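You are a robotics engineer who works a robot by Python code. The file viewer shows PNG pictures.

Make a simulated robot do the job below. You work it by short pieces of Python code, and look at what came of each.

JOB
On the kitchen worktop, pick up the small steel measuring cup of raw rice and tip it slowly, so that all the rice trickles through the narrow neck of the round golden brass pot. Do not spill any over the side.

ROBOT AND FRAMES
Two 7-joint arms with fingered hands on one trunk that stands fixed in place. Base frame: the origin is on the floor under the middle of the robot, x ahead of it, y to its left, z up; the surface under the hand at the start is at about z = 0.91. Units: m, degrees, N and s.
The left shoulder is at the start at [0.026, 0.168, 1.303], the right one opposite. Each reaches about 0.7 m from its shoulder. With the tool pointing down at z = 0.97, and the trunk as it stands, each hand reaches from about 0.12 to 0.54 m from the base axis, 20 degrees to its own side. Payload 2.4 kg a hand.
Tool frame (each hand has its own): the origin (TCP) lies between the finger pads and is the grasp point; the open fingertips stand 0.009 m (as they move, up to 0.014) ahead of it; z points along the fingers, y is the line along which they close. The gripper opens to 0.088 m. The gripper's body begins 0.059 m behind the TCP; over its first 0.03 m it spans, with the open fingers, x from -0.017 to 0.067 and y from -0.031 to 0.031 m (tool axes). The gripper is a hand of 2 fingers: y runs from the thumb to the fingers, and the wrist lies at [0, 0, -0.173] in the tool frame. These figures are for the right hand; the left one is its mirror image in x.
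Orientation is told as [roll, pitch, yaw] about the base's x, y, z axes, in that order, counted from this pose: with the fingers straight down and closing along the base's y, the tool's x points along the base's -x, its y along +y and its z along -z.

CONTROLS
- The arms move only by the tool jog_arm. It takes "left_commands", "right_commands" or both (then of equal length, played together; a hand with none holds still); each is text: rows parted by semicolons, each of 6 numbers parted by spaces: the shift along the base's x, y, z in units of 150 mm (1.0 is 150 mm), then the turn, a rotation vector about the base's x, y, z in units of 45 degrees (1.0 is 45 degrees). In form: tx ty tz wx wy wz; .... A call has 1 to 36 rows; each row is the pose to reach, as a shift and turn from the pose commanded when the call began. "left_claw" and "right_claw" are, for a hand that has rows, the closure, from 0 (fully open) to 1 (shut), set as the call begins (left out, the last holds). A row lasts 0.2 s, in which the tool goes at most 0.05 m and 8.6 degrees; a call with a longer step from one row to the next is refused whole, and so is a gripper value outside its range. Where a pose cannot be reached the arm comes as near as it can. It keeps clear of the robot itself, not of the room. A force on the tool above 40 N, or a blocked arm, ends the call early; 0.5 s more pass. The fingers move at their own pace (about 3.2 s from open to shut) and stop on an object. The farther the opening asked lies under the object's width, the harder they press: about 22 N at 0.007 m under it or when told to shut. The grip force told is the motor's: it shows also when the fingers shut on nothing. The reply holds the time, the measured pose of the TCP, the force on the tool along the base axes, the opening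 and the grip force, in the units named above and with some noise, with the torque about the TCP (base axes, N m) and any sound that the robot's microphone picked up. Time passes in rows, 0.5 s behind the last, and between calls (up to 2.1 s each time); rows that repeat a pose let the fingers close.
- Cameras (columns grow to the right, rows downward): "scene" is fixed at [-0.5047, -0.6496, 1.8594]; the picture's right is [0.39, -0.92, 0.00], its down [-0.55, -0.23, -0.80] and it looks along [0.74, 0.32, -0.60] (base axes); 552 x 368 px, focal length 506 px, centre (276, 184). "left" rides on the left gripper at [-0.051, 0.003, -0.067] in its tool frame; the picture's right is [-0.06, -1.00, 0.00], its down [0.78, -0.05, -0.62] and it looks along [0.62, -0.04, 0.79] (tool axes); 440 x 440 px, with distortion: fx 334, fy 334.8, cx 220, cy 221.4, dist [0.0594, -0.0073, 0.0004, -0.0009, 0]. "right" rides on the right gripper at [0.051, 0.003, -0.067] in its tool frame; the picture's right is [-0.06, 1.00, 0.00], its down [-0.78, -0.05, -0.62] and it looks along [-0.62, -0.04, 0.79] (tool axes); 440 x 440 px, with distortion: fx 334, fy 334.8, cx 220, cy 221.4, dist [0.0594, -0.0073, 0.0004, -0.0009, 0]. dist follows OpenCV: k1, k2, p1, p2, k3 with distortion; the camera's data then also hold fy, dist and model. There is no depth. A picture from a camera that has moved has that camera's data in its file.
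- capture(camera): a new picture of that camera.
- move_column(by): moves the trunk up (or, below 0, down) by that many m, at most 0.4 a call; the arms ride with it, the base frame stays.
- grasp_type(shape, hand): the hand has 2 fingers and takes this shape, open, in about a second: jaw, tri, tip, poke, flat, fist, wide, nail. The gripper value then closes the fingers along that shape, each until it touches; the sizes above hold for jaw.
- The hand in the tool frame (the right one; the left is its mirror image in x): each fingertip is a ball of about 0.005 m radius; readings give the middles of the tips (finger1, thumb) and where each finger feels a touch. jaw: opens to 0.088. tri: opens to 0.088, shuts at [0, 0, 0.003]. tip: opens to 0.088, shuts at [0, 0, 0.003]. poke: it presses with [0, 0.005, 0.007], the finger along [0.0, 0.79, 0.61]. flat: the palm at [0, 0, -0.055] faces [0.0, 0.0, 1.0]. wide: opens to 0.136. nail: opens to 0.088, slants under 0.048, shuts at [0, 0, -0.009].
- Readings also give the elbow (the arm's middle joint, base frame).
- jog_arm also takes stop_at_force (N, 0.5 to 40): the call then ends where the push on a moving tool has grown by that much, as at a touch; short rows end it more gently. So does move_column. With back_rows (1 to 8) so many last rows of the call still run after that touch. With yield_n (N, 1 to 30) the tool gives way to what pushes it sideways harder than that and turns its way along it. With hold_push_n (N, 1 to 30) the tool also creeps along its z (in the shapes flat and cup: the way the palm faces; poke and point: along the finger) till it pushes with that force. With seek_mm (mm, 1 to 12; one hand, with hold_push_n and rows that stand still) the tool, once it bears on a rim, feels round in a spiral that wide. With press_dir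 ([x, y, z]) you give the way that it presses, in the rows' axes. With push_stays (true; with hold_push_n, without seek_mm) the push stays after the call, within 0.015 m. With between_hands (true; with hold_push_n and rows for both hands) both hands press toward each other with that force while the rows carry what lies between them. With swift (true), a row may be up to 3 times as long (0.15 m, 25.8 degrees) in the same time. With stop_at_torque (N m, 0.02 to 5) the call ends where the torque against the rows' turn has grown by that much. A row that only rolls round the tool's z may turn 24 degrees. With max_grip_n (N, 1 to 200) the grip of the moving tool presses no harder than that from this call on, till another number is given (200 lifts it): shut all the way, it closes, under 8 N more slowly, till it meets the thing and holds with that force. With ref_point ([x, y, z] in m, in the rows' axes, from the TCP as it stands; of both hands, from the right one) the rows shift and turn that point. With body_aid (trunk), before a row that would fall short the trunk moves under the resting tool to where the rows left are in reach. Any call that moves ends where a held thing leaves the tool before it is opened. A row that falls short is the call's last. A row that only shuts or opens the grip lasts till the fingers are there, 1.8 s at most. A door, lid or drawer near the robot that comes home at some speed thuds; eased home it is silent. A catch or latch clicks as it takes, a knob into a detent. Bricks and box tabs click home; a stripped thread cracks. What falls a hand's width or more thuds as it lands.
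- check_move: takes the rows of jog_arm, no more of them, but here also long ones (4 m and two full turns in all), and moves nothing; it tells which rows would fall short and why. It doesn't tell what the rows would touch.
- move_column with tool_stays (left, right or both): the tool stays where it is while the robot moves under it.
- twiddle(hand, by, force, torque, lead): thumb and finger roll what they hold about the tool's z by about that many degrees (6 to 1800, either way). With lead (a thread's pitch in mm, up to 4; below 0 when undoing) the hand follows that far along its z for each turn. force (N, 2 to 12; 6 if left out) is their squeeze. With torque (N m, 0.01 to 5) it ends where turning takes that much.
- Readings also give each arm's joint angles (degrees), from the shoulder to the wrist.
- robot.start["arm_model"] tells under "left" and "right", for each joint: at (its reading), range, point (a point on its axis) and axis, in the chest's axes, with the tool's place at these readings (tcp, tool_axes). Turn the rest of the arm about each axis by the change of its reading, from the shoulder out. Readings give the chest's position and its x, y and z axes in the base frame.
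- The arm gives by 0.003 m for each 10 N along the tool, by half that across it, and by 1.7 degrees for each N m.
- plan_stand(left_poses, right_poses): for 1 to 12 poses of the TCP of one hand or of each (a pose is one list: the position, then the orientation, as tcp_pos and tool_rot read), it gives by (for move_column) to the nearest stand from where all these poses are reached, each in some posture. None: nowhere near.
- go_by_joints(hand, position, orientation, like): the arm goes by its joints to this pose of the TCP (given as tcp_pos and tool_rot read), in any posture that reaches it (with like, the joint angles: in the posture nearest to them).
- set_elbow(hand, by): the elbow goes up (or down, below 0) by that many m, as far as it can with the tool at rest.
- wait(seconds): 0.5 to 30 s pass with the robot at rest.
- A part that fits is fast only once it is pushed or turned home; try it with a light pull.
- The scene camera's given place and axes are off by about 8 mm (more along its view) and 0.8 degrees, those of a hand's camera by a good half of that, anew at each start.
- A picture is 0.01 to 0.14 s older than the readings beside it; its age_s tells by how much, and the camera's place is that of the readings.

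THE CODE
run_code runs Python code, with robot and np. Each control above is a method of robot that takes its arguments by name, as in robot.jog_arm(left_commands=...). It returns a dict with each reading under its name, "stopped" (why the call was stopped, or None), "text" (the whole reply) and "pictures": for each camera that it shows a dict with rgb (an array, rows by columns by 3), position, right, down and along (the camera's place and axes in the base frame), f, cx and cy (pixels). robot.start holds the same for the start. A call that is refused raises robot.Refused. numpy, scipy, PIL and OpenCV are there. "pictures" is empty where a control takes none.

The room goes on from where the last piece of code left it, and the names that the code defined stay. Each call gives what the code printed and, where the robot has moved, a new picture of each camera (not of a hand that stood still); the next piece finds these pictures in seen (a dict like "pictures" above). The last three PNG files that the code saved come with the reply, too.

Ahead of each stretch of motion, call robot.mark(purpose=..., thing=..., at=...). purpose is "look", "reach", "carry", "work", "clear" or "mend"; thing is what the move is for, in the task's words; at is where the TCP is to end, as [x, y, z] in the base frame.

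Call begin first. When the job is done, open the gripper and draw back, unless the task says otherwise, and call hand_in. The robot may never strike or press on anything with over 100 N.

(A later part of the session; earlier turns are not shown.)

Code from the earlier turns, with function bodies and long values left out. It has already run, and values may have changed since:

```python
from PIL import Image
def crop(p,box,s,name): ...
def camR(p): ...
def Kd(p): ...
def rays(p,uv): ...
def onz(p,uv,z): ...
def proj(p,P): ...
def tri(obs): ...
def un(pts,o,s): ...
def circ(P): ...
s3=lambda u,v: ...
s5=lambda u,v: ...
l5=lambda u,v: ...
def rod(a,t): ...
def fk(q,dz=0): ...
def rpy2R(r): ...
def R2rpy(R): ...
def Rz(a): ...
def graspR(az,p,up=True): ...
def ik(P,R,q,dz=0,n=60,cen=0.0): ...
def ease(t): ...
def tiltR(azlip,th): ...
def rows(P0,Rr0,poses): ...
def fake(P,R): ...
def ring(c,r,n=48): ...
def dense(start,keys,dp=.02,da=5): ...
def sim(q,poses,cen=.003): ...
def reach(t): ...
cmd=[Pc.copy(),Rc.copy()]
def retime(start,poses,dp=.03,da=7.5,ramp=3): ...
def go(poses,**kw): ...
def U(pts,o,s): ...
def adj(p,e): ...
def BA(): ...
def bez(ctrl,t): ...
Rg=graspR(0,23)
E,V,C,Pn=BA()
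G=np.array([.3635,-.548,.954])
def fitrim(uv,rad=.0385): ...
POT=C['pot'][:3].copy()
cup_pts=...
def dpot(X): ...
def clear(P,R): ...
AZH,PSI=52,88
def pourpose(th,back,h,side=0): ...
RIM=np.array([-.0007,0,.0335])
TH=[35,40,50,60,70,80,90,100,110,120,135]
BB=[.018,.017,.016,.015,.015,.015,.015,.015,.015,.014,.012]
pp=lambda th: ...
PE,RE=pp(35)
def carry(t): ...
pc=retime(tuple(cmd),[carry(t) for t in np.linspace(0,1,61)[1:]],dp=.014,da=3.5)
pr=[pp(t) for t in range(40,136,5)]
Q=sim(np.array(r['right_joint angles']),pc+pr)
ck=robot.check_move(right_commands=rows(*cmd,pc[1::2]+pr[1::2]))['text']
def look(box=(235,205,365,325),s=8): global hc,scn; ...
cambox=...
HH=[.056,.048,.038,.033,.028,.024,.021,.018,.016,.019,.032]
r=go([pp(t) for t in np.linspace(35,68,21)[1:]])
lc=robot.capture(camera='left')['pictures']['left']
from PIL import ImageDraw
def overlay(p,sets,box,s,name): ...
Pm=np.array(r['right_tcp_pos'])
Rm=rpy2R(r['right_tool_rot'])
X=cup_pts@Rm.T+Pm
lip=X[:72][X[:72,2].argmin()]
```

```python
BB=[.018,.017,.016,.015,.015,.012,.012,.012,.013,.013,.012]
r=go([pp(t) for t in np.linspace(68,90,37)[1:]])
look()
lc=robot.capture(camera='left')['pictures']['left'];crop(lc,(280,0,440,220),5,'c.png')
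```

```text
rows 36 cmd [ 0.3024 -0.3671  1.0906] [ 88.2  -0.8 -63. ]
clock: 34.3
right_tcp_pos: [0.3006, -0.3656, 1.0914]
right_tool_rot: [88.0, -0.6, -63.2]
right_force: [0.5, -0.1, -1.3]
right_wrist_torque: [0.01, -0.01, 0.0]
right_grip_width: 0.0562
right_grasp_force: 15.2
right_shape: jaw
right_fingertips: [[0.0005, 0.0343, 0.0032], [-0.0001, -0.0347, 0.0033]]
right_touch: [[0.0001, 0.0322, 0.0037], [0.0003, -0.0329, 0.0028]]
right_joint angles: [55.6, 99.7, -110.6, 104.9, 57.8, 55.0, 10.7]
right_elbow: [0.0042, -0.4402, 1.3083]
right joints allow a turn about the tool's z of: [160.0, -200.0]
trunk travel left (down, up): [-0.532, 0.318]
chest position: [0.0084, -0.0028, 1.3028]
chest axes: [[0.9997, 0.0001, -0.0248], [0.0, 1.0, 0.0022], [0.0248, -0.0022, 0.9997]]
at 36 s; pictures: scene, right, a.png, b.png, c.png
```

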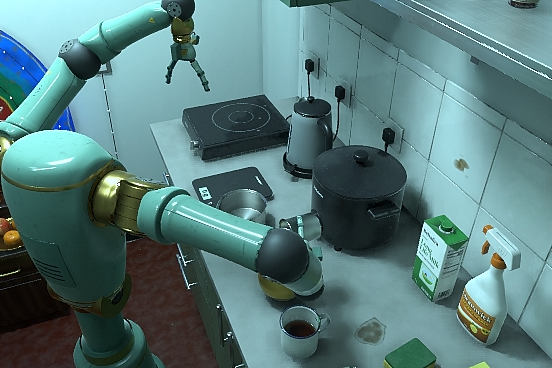

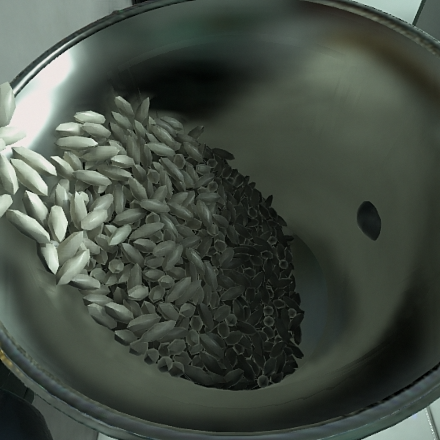

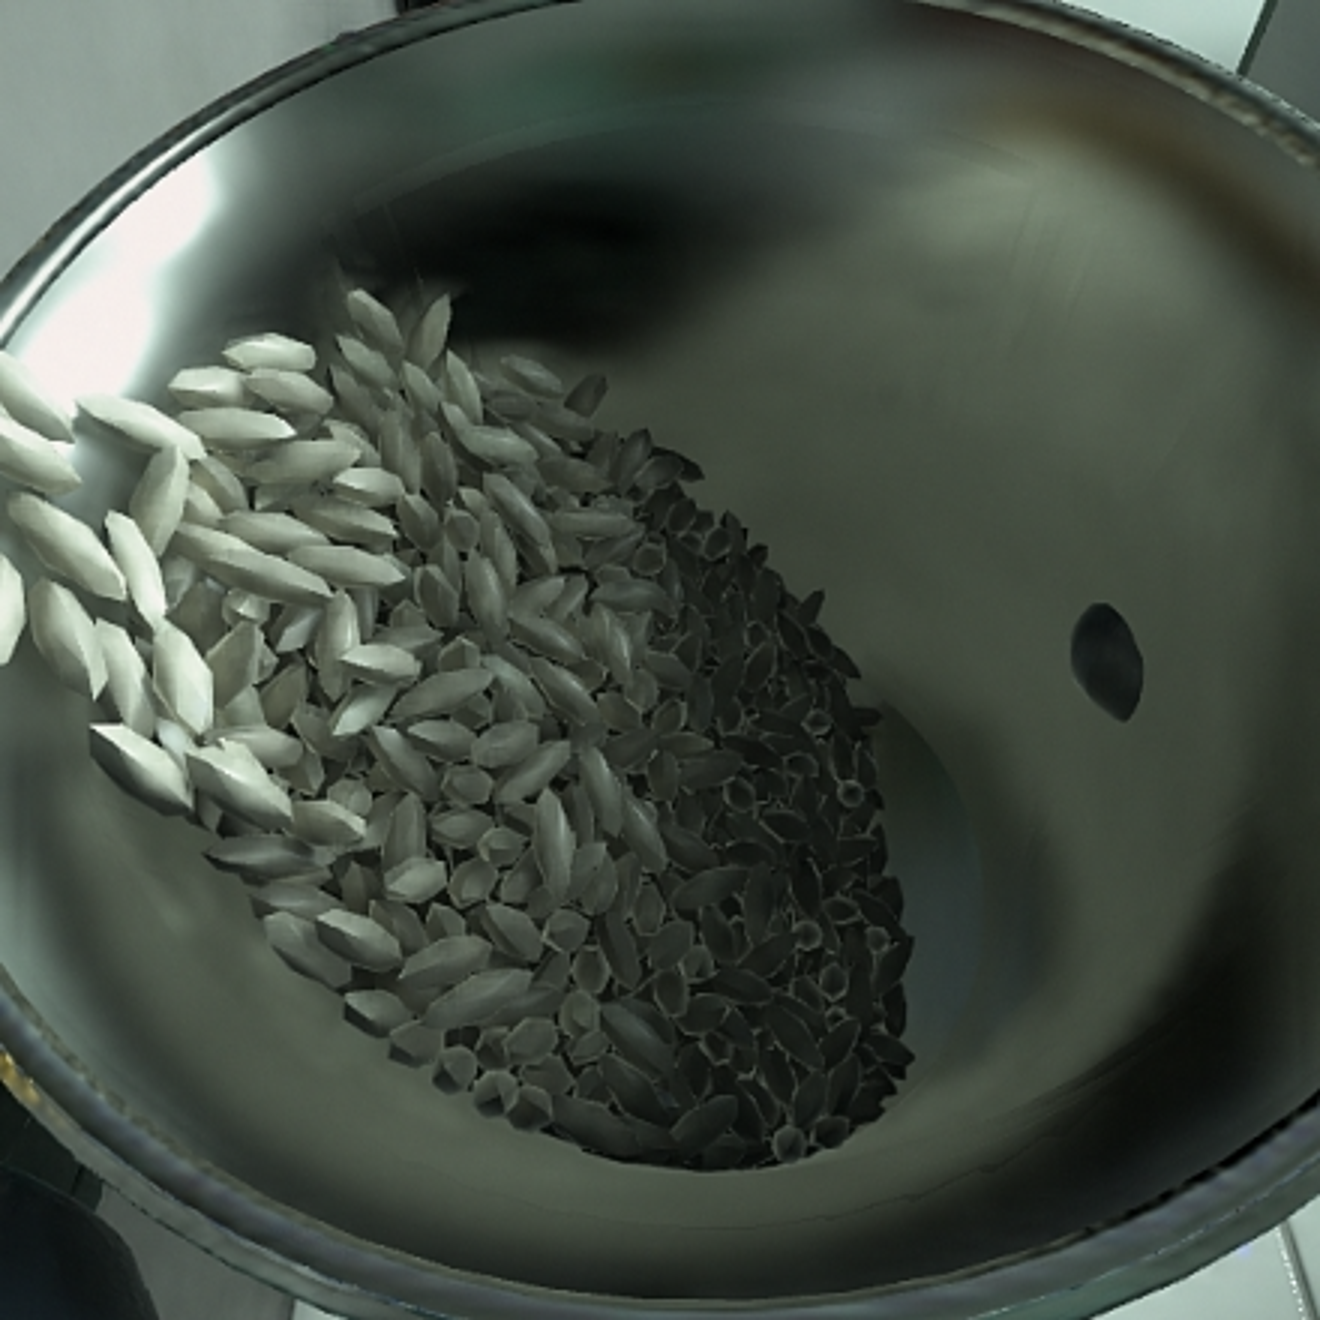

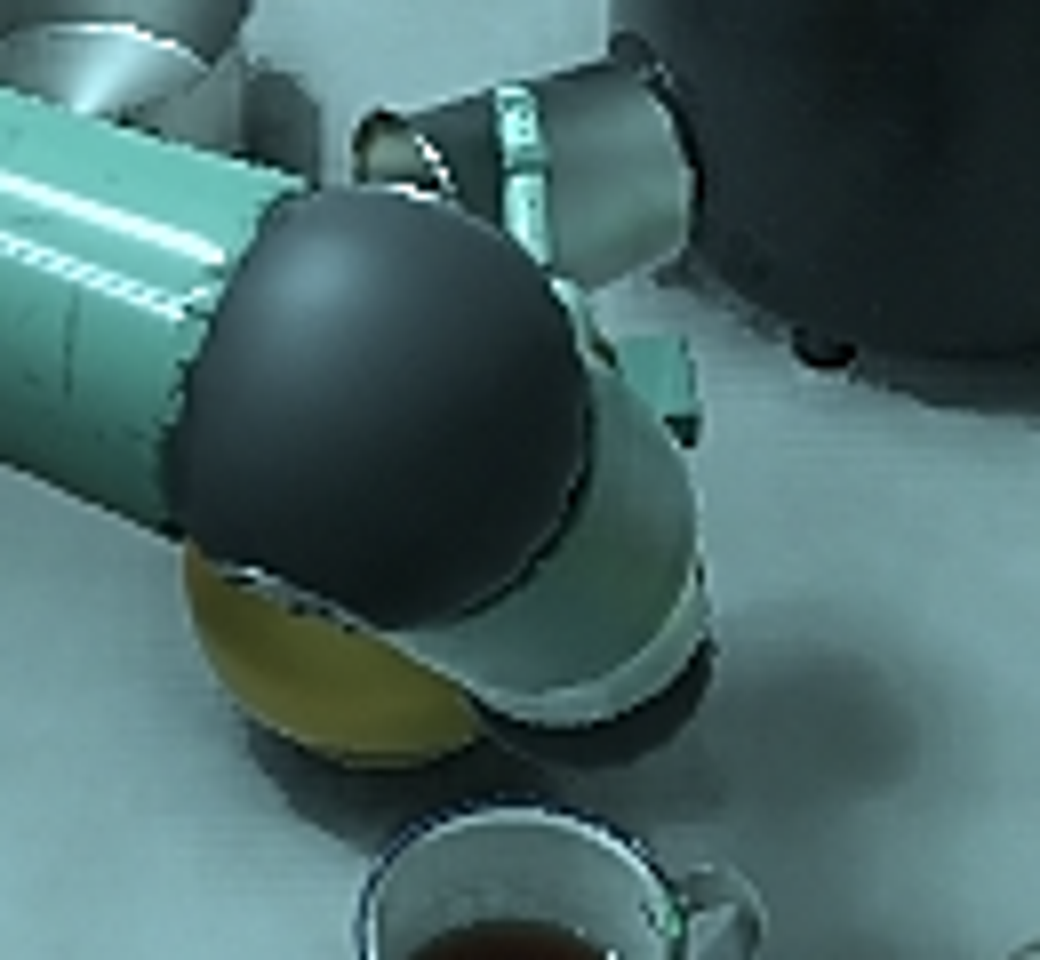

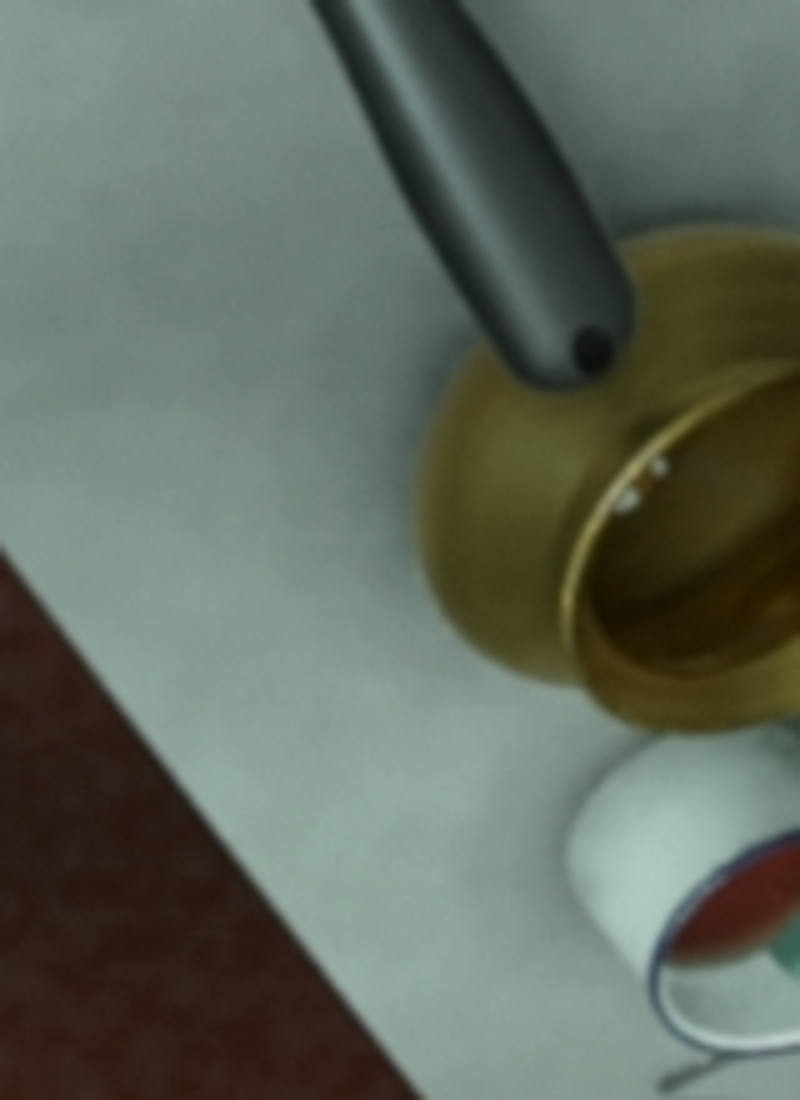

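```python
BB=[.018,.017,.016,.015,.015,.012,.012,.014,.015,.015,.013]
r=go([pp(t) for t in np.linspace(90,104,37)[1:]])
look()
lc=robot.capture(camera='left')['pictures']['left'];crop(lc,(280,0,440,220),5,'c.png')
```

```text
rows 36 cmd [ 0.2965 -0.3622  1.0938] [ 93.7 -13.6 -63.7]
clock: 45.7
right_tcp_pos: [0.2945, -0.3613, 1.0944]
right_tool_rot: [93.3, -13.3, -63.9]
right_force: [-0.4, -0.7, -1.3]
right_wrist_torque: [0.0, 0.02, 0.02]
right_grip_width: 0.0562
right_grasp_force: 14.8
right_shape: jaw
right_fingertips: [[0.0005, 0.0343, 0.0032], [-0.0001, -0.0347, 0.0033]]
right_touch: [[-0.0004, 0.0318, 0.0027], [-0.0003, -0.0325, 0.0034]]
right_joint angles: [55.2, 98.1, -113.2, 104.4, 60.1, 62.2, -5.3]
right_elbow: [0.0115, -0.4372, 1.3037]
right joints allow a turn about the tool's z of: [170.0, -170.0]
trunk travel left (down, up): [-0.532, 0.318]
chest position: [0.0085, -0.0028, 1.3028]
chest axes: [[0.9997, 0.0001, -0.0249], [0.0, 1.0, 0.0022], [0.0249, -0.0022, 0.9997]]
at 47 s; pictures: scene, right, a.png, b.png, c.png
```

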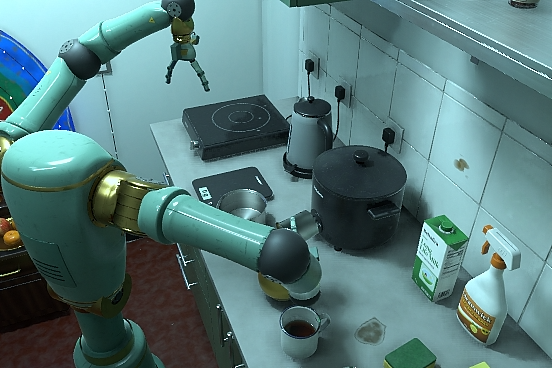

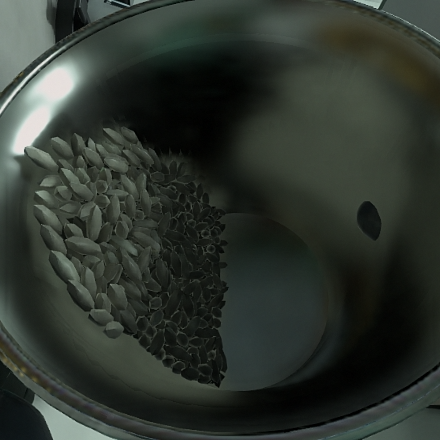

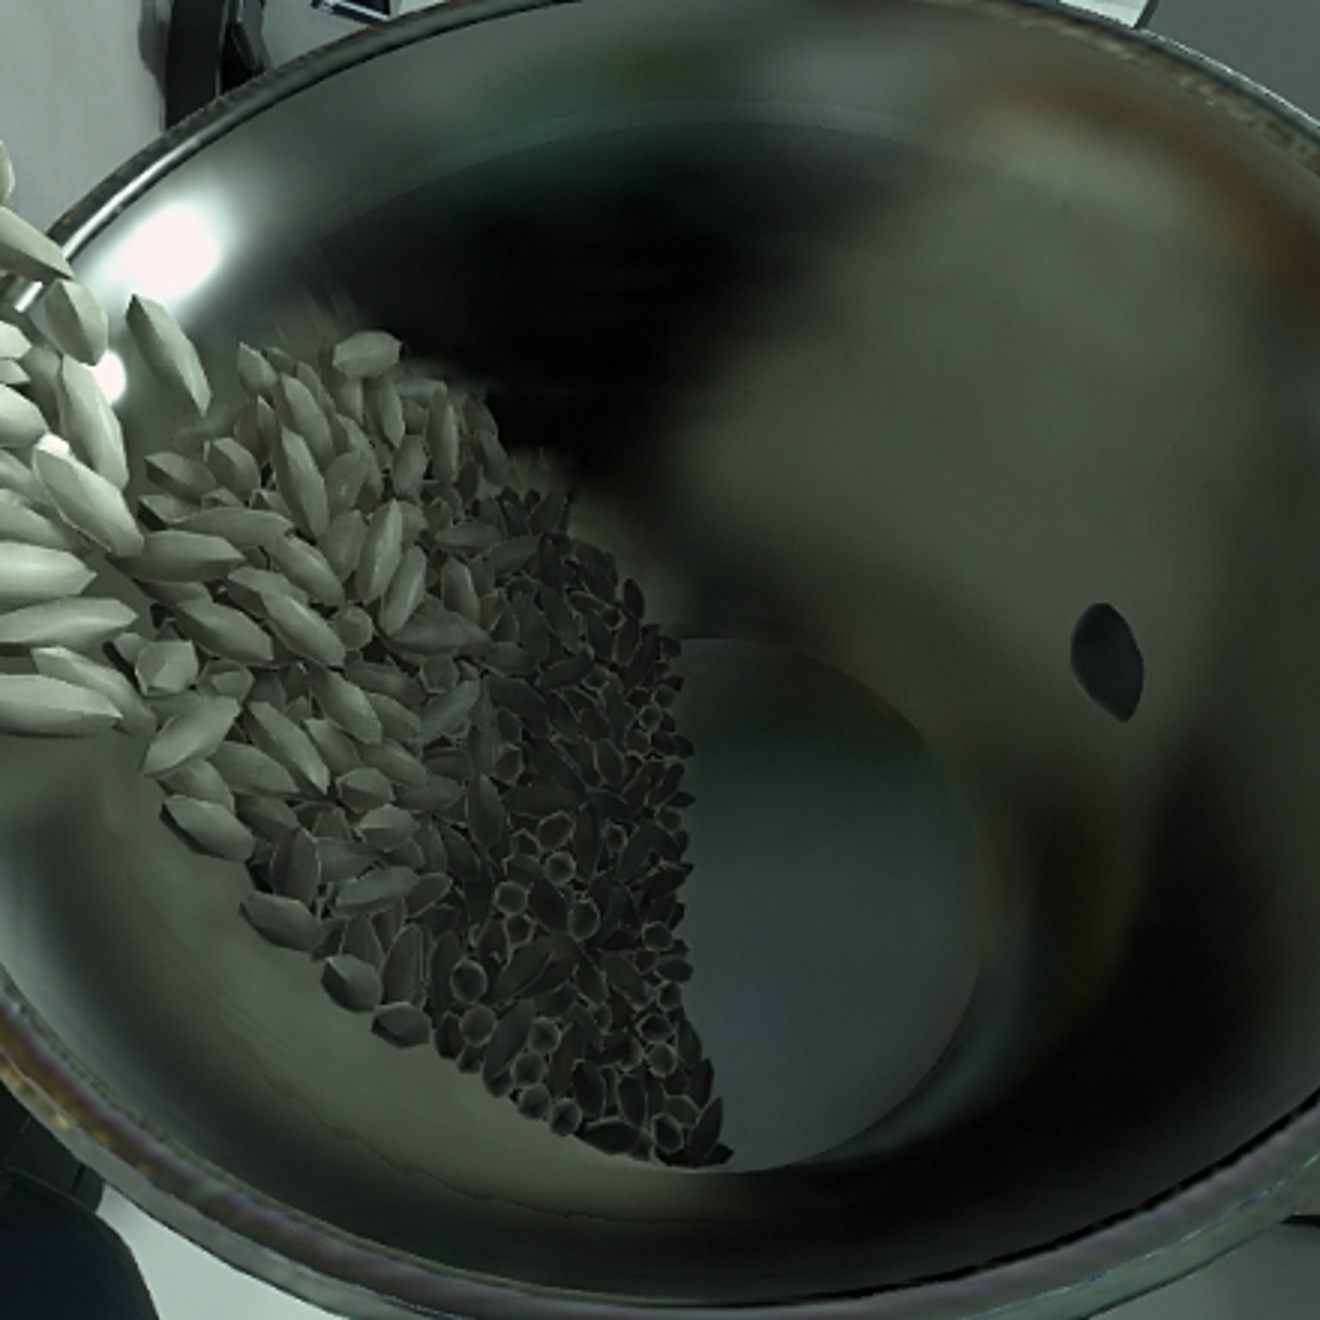

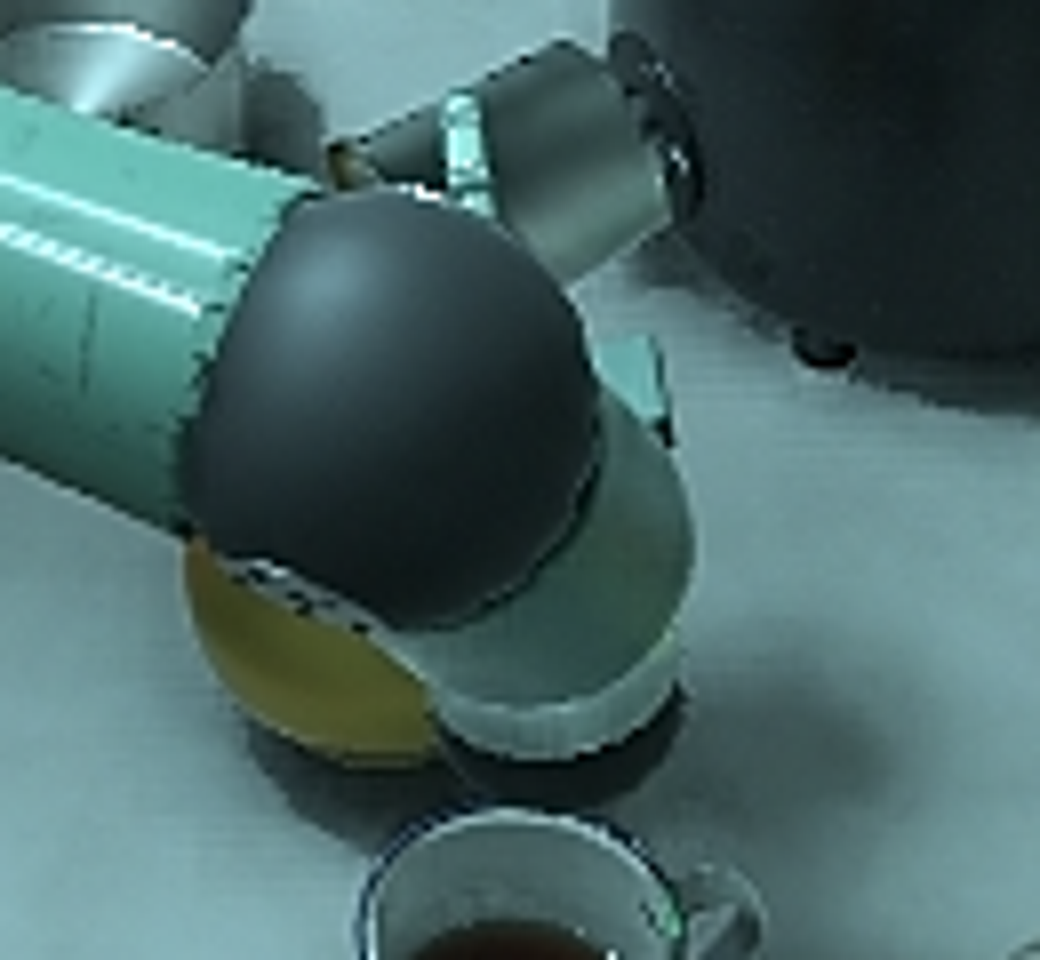

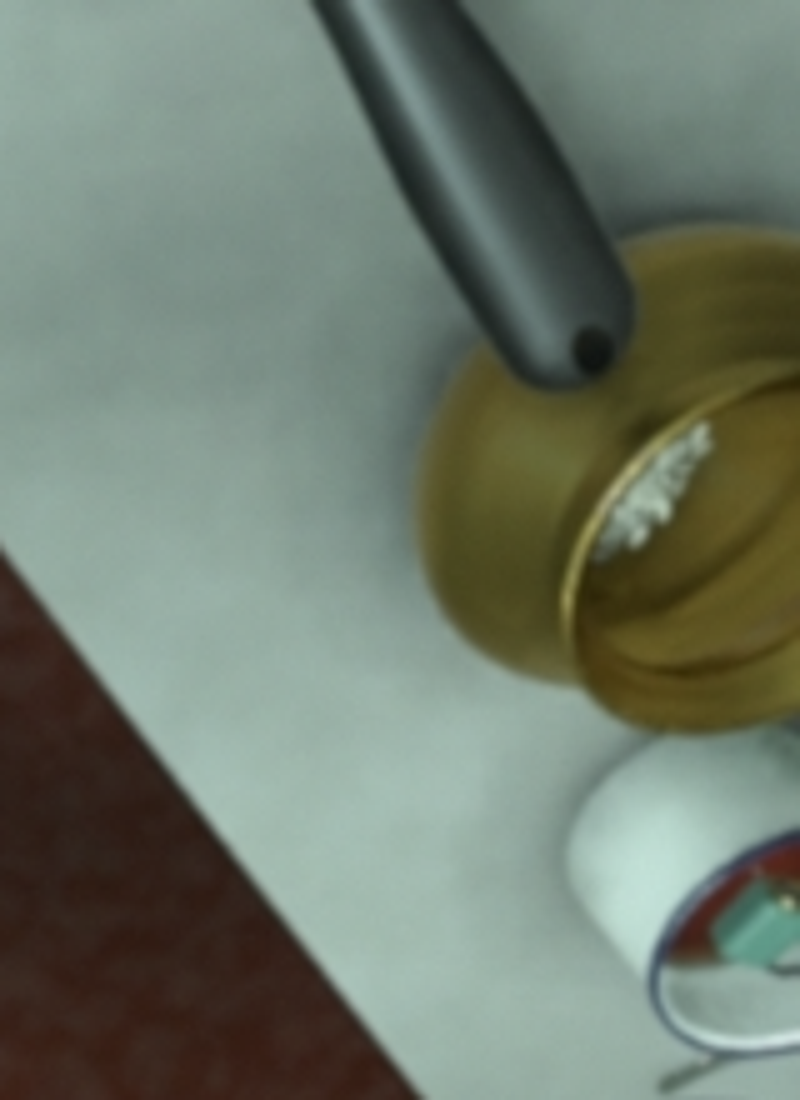

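```python
r=go([pp(t) for t in np.linspace(104,118,37)[1:]])
look()
lc=robot.capture(camera='left')['pictures']['left'];crop(lc,(280,0,440,220),5,'c.png')
```

```text
rows 36 cmd [ 0.2882 -0.3552  1.0994] [100.  -26.4 -65.8]
clock: 57.1
right_tcp_pos: [0.2854, -0.3541, 1.1001]
right_tool_rot: [99.8, -26.3, -66.1]
right_force: [-0.3, -0.5, -1.4]
right_wrist_torque: [-0.02, -0.02, -0.01]
right_grip_width: 0.0562
right_grasp_force: 14.6
right_shape: jaw
right_fingertips: [[0.0005, 0.0343, 0.0032], [-0.0001, -0.0347, 0.0033]]
right_touch: [[0.0004, 0.0317, 0.0035], [0.0001, -0.0325, 0.0028]]
right_joint angles: [54.3, 96.3, -115.0, 103.6, 60.3, 70.0, -20.5]
right_elbow: [0.014, -0.4369, 1.2964]
right joints allow a turn about the tool's z of: [190.0, -150.0]
trunk travel left (down, up): [-0.532, 0.318]
chest position: [0.0085, -0.0027, 1.3028]
chest axes: [[0.9997, 0.0001, -0.0248], [0.0, 1.0, 0.0022], [0.0248, -0.0022, 0.9997]]
at 58 s; pictures: scene, right, a.png, b.png, c.png
```

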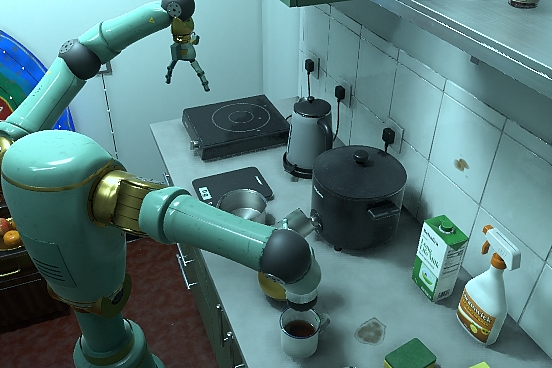

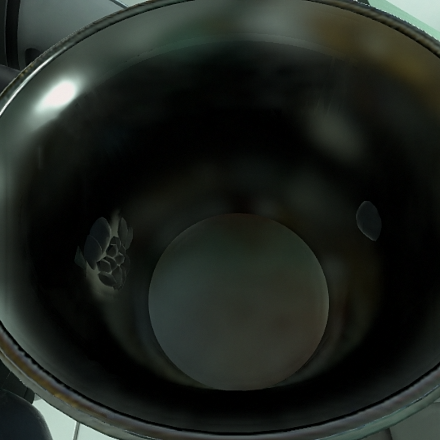

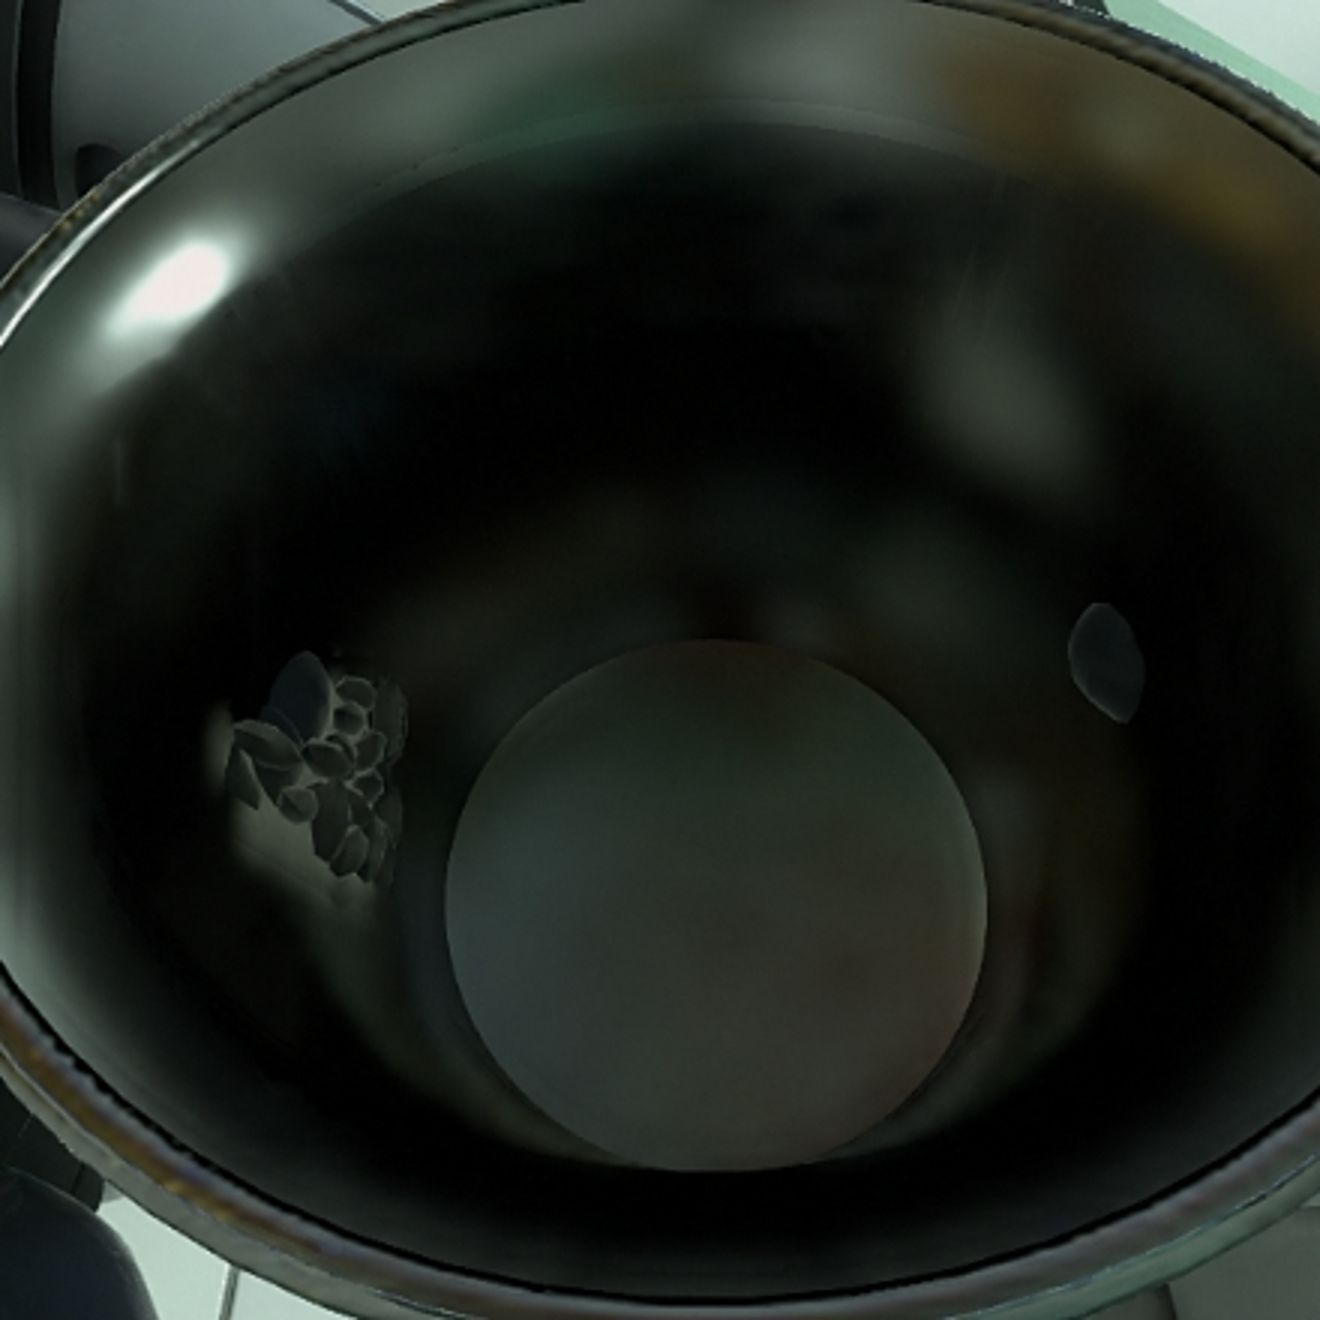

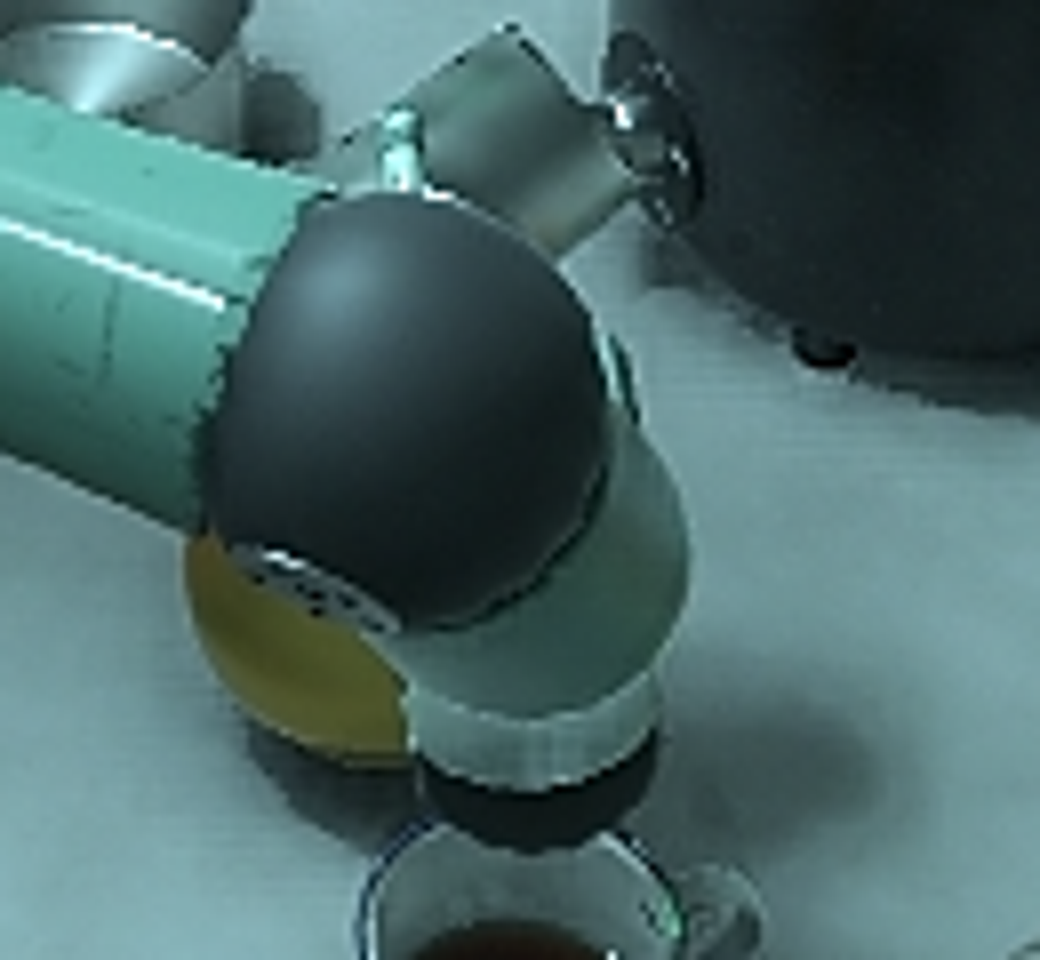

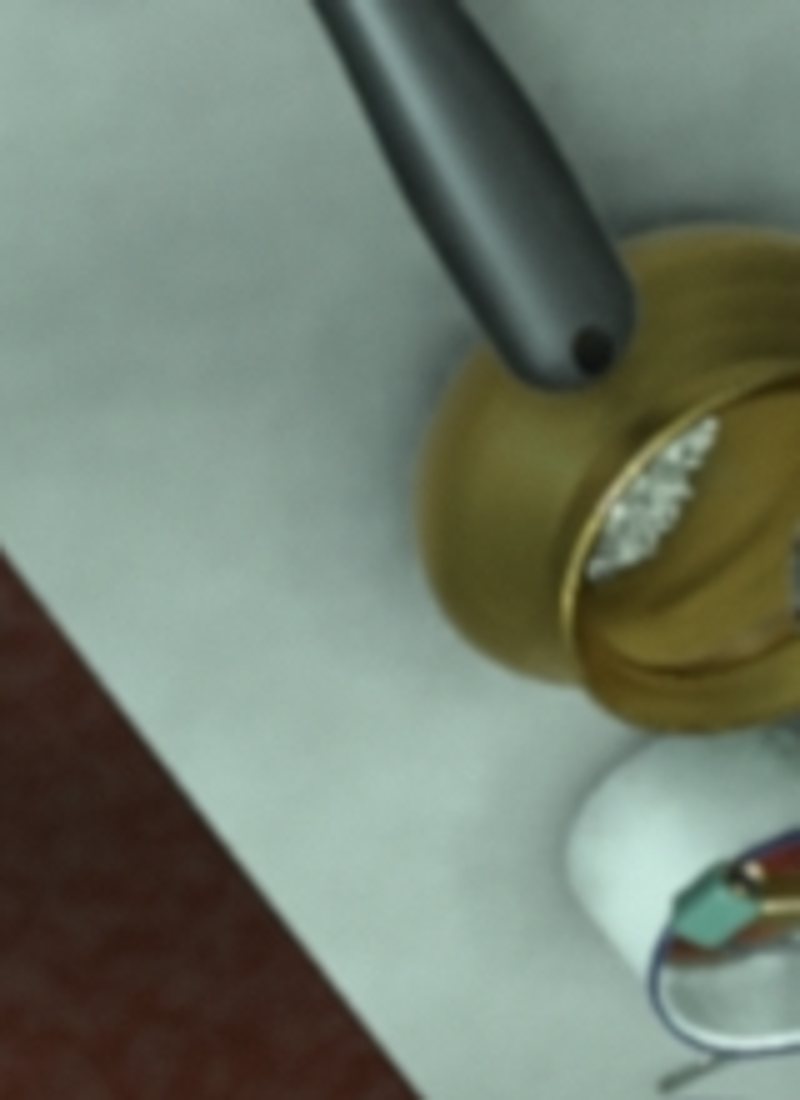

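```python
def pose2(th,psi,azl,back,h):
    T,l=tiltR(azl,th);lip=POT-back*l+[0,0,h];az=azl-psi
    return lip-T@(l*.0375+Rz(az)@RIM),T@Rz(az)@Rg
a0=np.array([118,88,140,.015,np.interp(118,TH,HH)]);a1=np.array([134,80,144,.015,.026])
print(pose2(*a0)[0]-cmd[0])
pz=[pose2(*(a0+(a1-a0)*t)) for t in np.linspace(0,1,21)[1:]]
for P,R in pz[3::4]: print(clear(P,R),'cam',round(dpot(cambox@R.T+P),4),'wrist',(P-.173*R[:,2]).round(3))
print(sim(np.array(r['right_joint angles']),pz)[3::4].round())
ck=robot.check_move(right_commands=rows(*cmd,pz))['text'];print(ck)
if 'every row' in ck and min(dpot(cambox@R.T+P) for P,R in pz)>.01:
    robot.mark(purpose='work',thing='tip the last rice from the measuring cup into the brass pot',at=pz[-1][0].tolist())
    r=go(pz,right_claw=1,max_grip_n=6)
    look()
    lc=robot.capture(camera='left')['pictures']['left'];crop(lc,(280,0,440,220),5,'c.png')
```

```text
[0. 0. 0.]
(np.float64(0.0327), np.float64(0.021), np.float64(0.102), np.float64(0.164)) cam 0.0148 wrist [ 0.137 -0.437  1.075]
(np.float64(0.0339), np.float64(0.0243), np.float64(0.105), np.float64(0.167)) cam 0.0139 wrist [ 0.136 -0.436  1.077]
(np.float64(0.0351), np.float64(0.0276), np.float64(0.107), np.float64(0.171)) cam 0.0129 wrist [ 0.134 -0.435  1.079]
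(np.float64(0.0363), np.float64(0.0308), np.float64(0.11), np.float64(0.175)) cam 0.012 wrist [ 0.133 -0.434  1.08 ]
(np.float64(0.0375), np.float64(0.0339), np.float64(0.113), np.float64(0.179)) cam 0.011 wrist [ 0.131 -0.433  1.081]
[[  54.   96. -114.  102.   59.   70.  -22.    0.]
 [  53.   96. -113.  103.   59.   70.  -26.    0.]
 [  52.   97. -112.  103.   58.   70.  -29.    0.]
 [  52.   97. -112.  104.   58.   70.  -33.    0.]
 [  51.   98. -111.  105.   58.   70.  -36.    0.]]
every row is in reach
right fingertips at the last pose, as now bent (base frame): [[0.265, -0.324, 1.134], [0.295, -0.362, 1.084]]
rows 20 cmd [ 0.2781 -0.3456  1.1083] [102.5 -43.5 -68. ]
clock: 62.4
right_tcp_pos: [0.2753, -0.343, 1.1089]
right_tool_rot: [102.0, -43.1, -67.8]
right_force: [0.3, 0.2, -1.3]
right_wrist_torque: [0.0, 0.0, -0.04]
right_grip_width: 0.0583
right_grasp_force: 6.0
right_shape: jaw
right_fingertips: [[0.0008, 0.0336, 0.0039], [-0.0002, -0.0376, 0.0029]]
right_touch: [[0.0003, 0.0309, 0.0025], [-0.0007, -0.0331, 0.0031]]
right_joint angles: [58.9, 99.4, -118.1, 106.9, 56.5, 68.1, -36.2]
right_elbow: [0.0021, -0.437, 1.3025]
right joints allow a turn about the tool's z of: [210.0, -140.0]
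trunk travel left (down, up): [-0.532, 0.318]
chest position: [0.0092, -0.0018, 1.301]
chest axes: [[0.9997, 0.0001, -0.025], [0.0, 1.0, 0.0021], [0.025, -0.0021, 0.9997]]
at 63 s; pictures: scene, right, a.png, b.png, c.png
```

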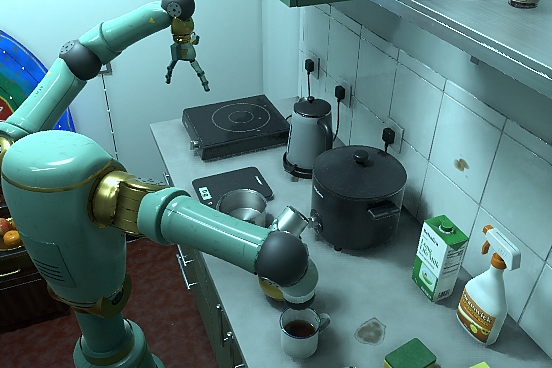

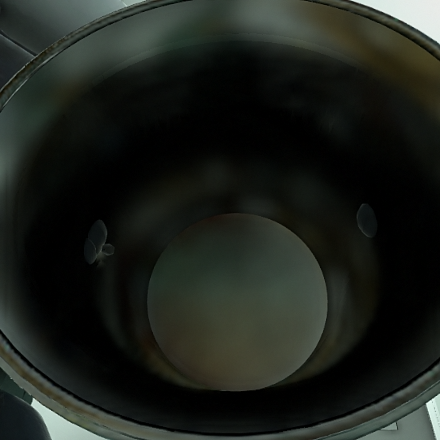

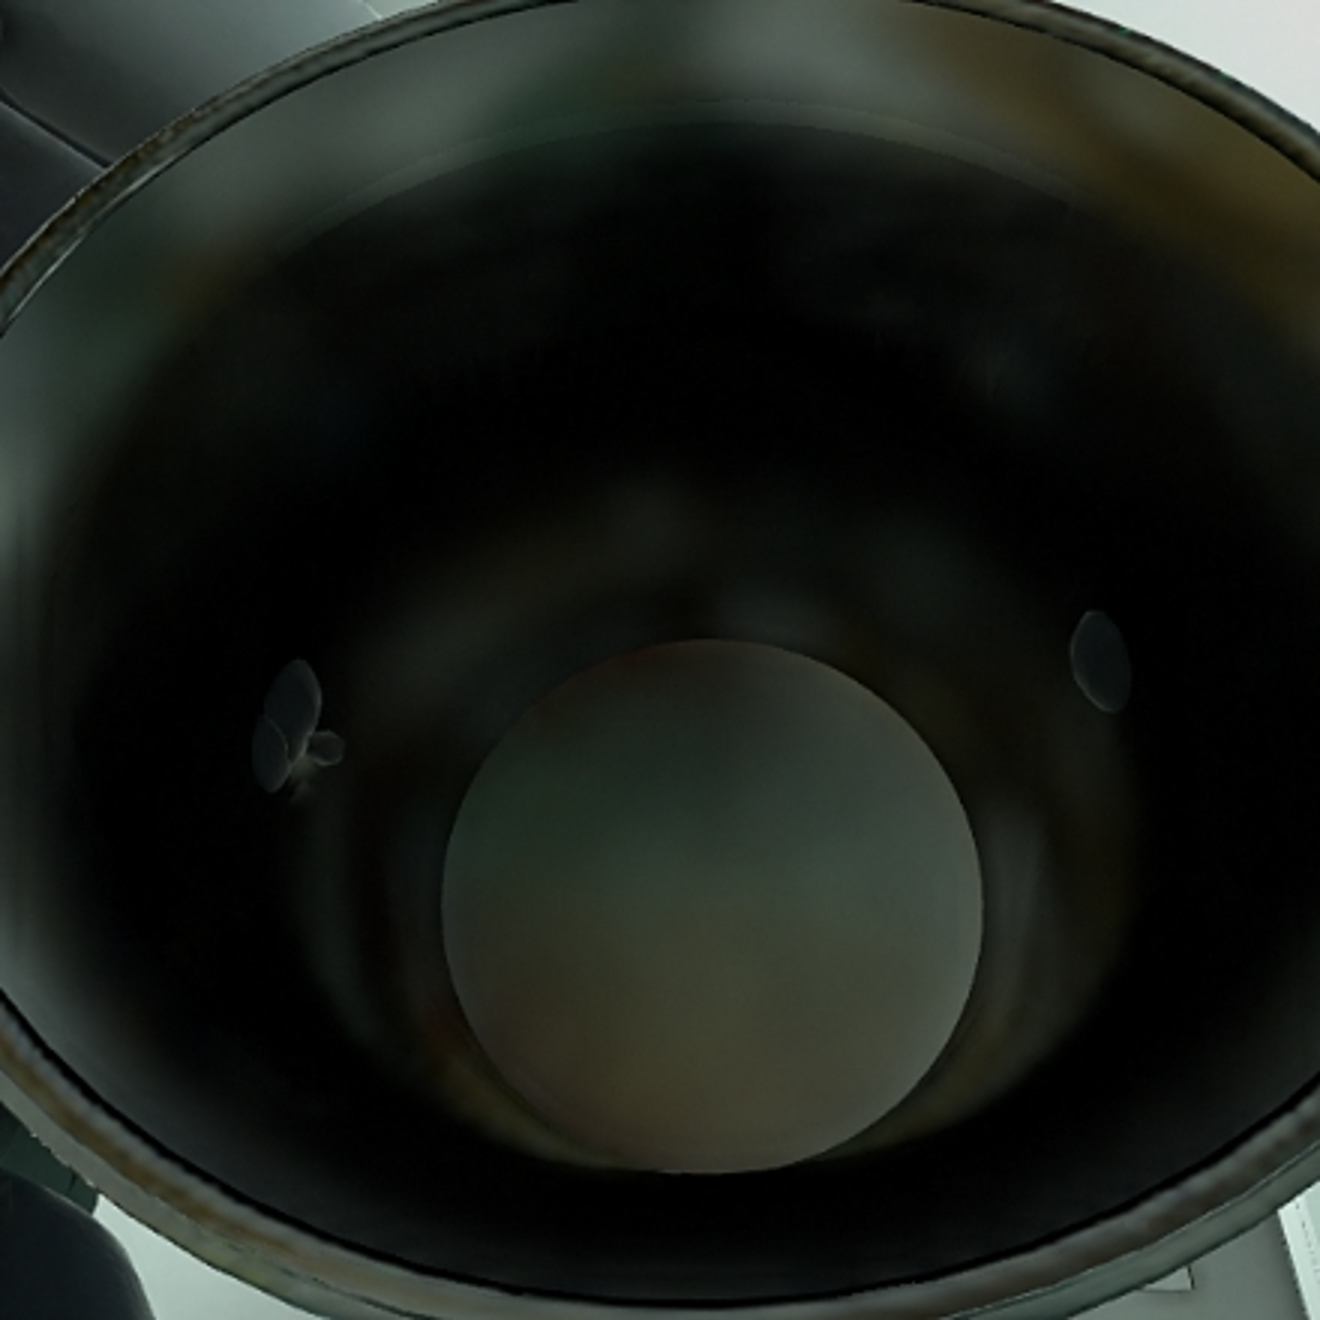

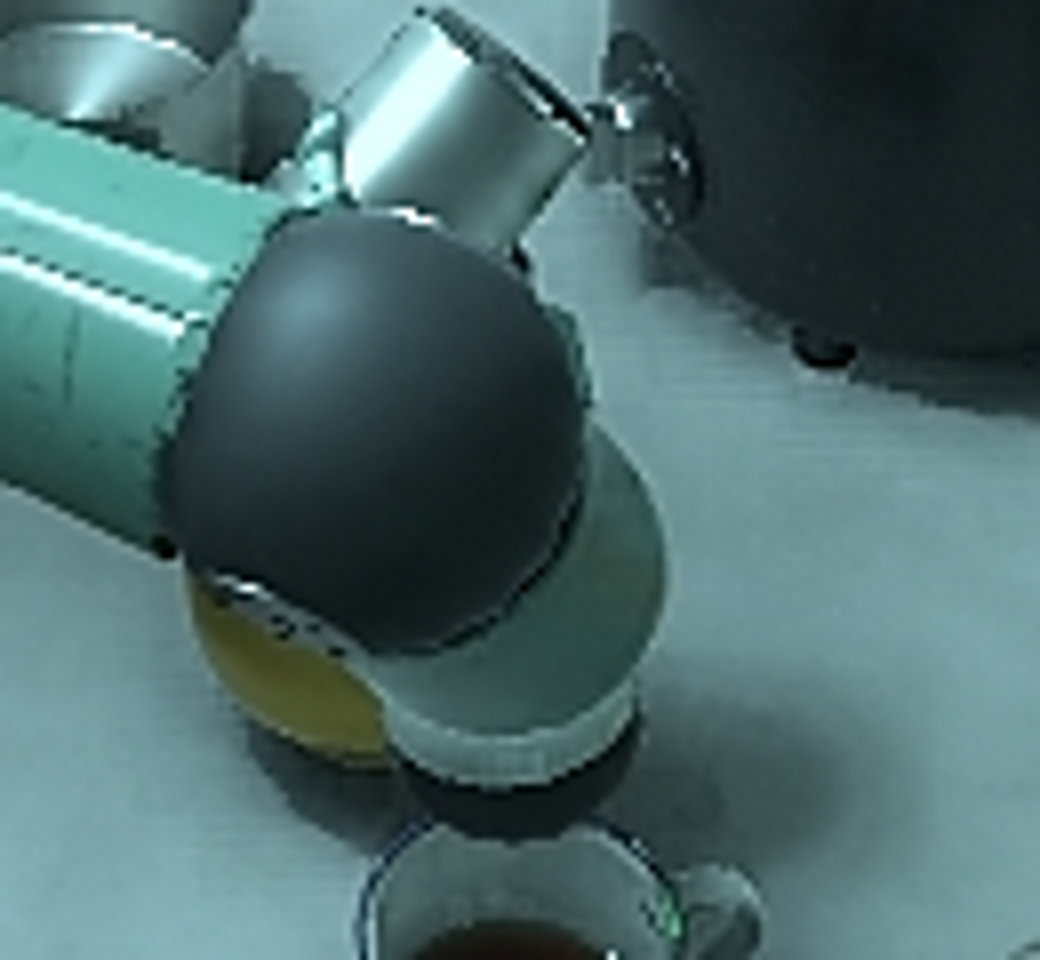

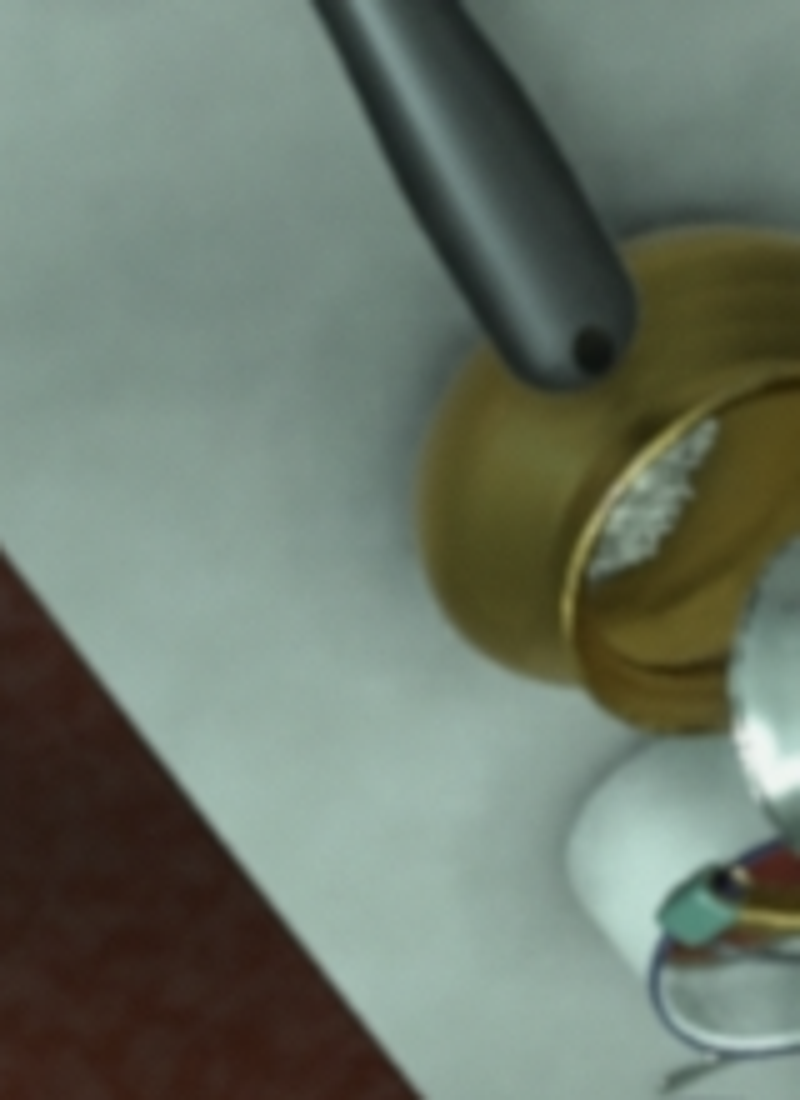

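```python
a2=np.array([152,80,148,.011,.044])
pz=[pose2(*(a1+(a2-a1)*t)) for t in np.linspace(0,1,15)[1:]]
for P,R in pz[1::3]: print(clear(P,R),'cam',round(dpot(cambox@R.T+P),4),'wrist',(P-.173*R[:,2]).round(3))
ck=robot.check_move(right_commands=rows(*cmd,pz))['text'];print(ck)
if 'every row' in ck and min(dpot(cambox@R.T+P) for P,R in pz)>.01:
    robot.mark(purpose='work',thing='tip the last rice from the measuring cup into the brass pot',at=pz[-1][0].tolist())
    r=go(pz)
    look()
    Image.fromarray(((hc['rgb']/255.)**.55*255).astype('uint8')).resize((880,880)).save('a.png')
```

```text
(np.float64(0.0397), np.float64(0.0371), np.float64(0.116), np.float64(0.184)) cam 0.0111 wrist [ 0.131 -0.433  1.081]
(np.float64(0.043), np.float64(0.042), np.float64(0.121), np.float64(0.191)) cam 0.0113 wrist [ 0.13  -0.434  1.08 ]
(np.float64(0.0464), np.float64(0.0467), np.float64(0.126), np.float64(0.198)) cam 0.0116 wrist [ 0.131 -0.435  1.079]
(np.float64(0.0497), np.float64(0.0514), np.float64(0.131), np.float64(0.205)) cam 0.0118 wrist [ 0.131 -0.436  1.078]
(np.float64(0.053), np.float64(0.0559), np.float64(0.137), np.float64(0.212)) cam 0.0118 wrist [ 0.131 -0.438  1.077]
every row is in reach
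right fingertips at the last pose, as now bent (base frame): [[0.241, -0.311, 1.14], [0.287, -0.354, 1.108]]
rows 14 cmd [ 0.2621 -0.3345  1.1233] [120.3 -57.6 -77.9]
clock: 65.7
right_tcp_pos: [0.2604, -0.3334, 1.1244]
right_tool_rot: [119.6, -57.2, -77.6]
right_force: [0.4, 0.0, 0.4]
right_wrist_torque: [0.04, -0.03, 0.01]
right_grip_width: 0.0583
right_grasp_force: 6.8
right_shape: jaw
right_fingertips: [[0.0008, 0.0336, 0.0039], [-0.0002, -0.0376, 0.0029]]
right_touch: [[0.0002, 0.0311, 0.0028], [0.0001, -0.0329, 0.0041]]
right_joint angles: [58.7, 98.4, -119.0, 104.9, 50.2, 77.6, -49.5]
right_elbow: [0.0046, -0.4391, 1.2977]
right joints allow a turn about the tool's z of: [220.0, -120.0]
trunk travel left (down, up): [-0.532, 0.318]
chest position: [0.0092, -0.0018, 1.3009]
chest axes: [[0.9997, 0.0, -0.025], [0.0, 1.0, 0.0021], [0.025, -0.0021, 0.9997]]
at 66 s; pictures: scene, right, b.png, a.png
```

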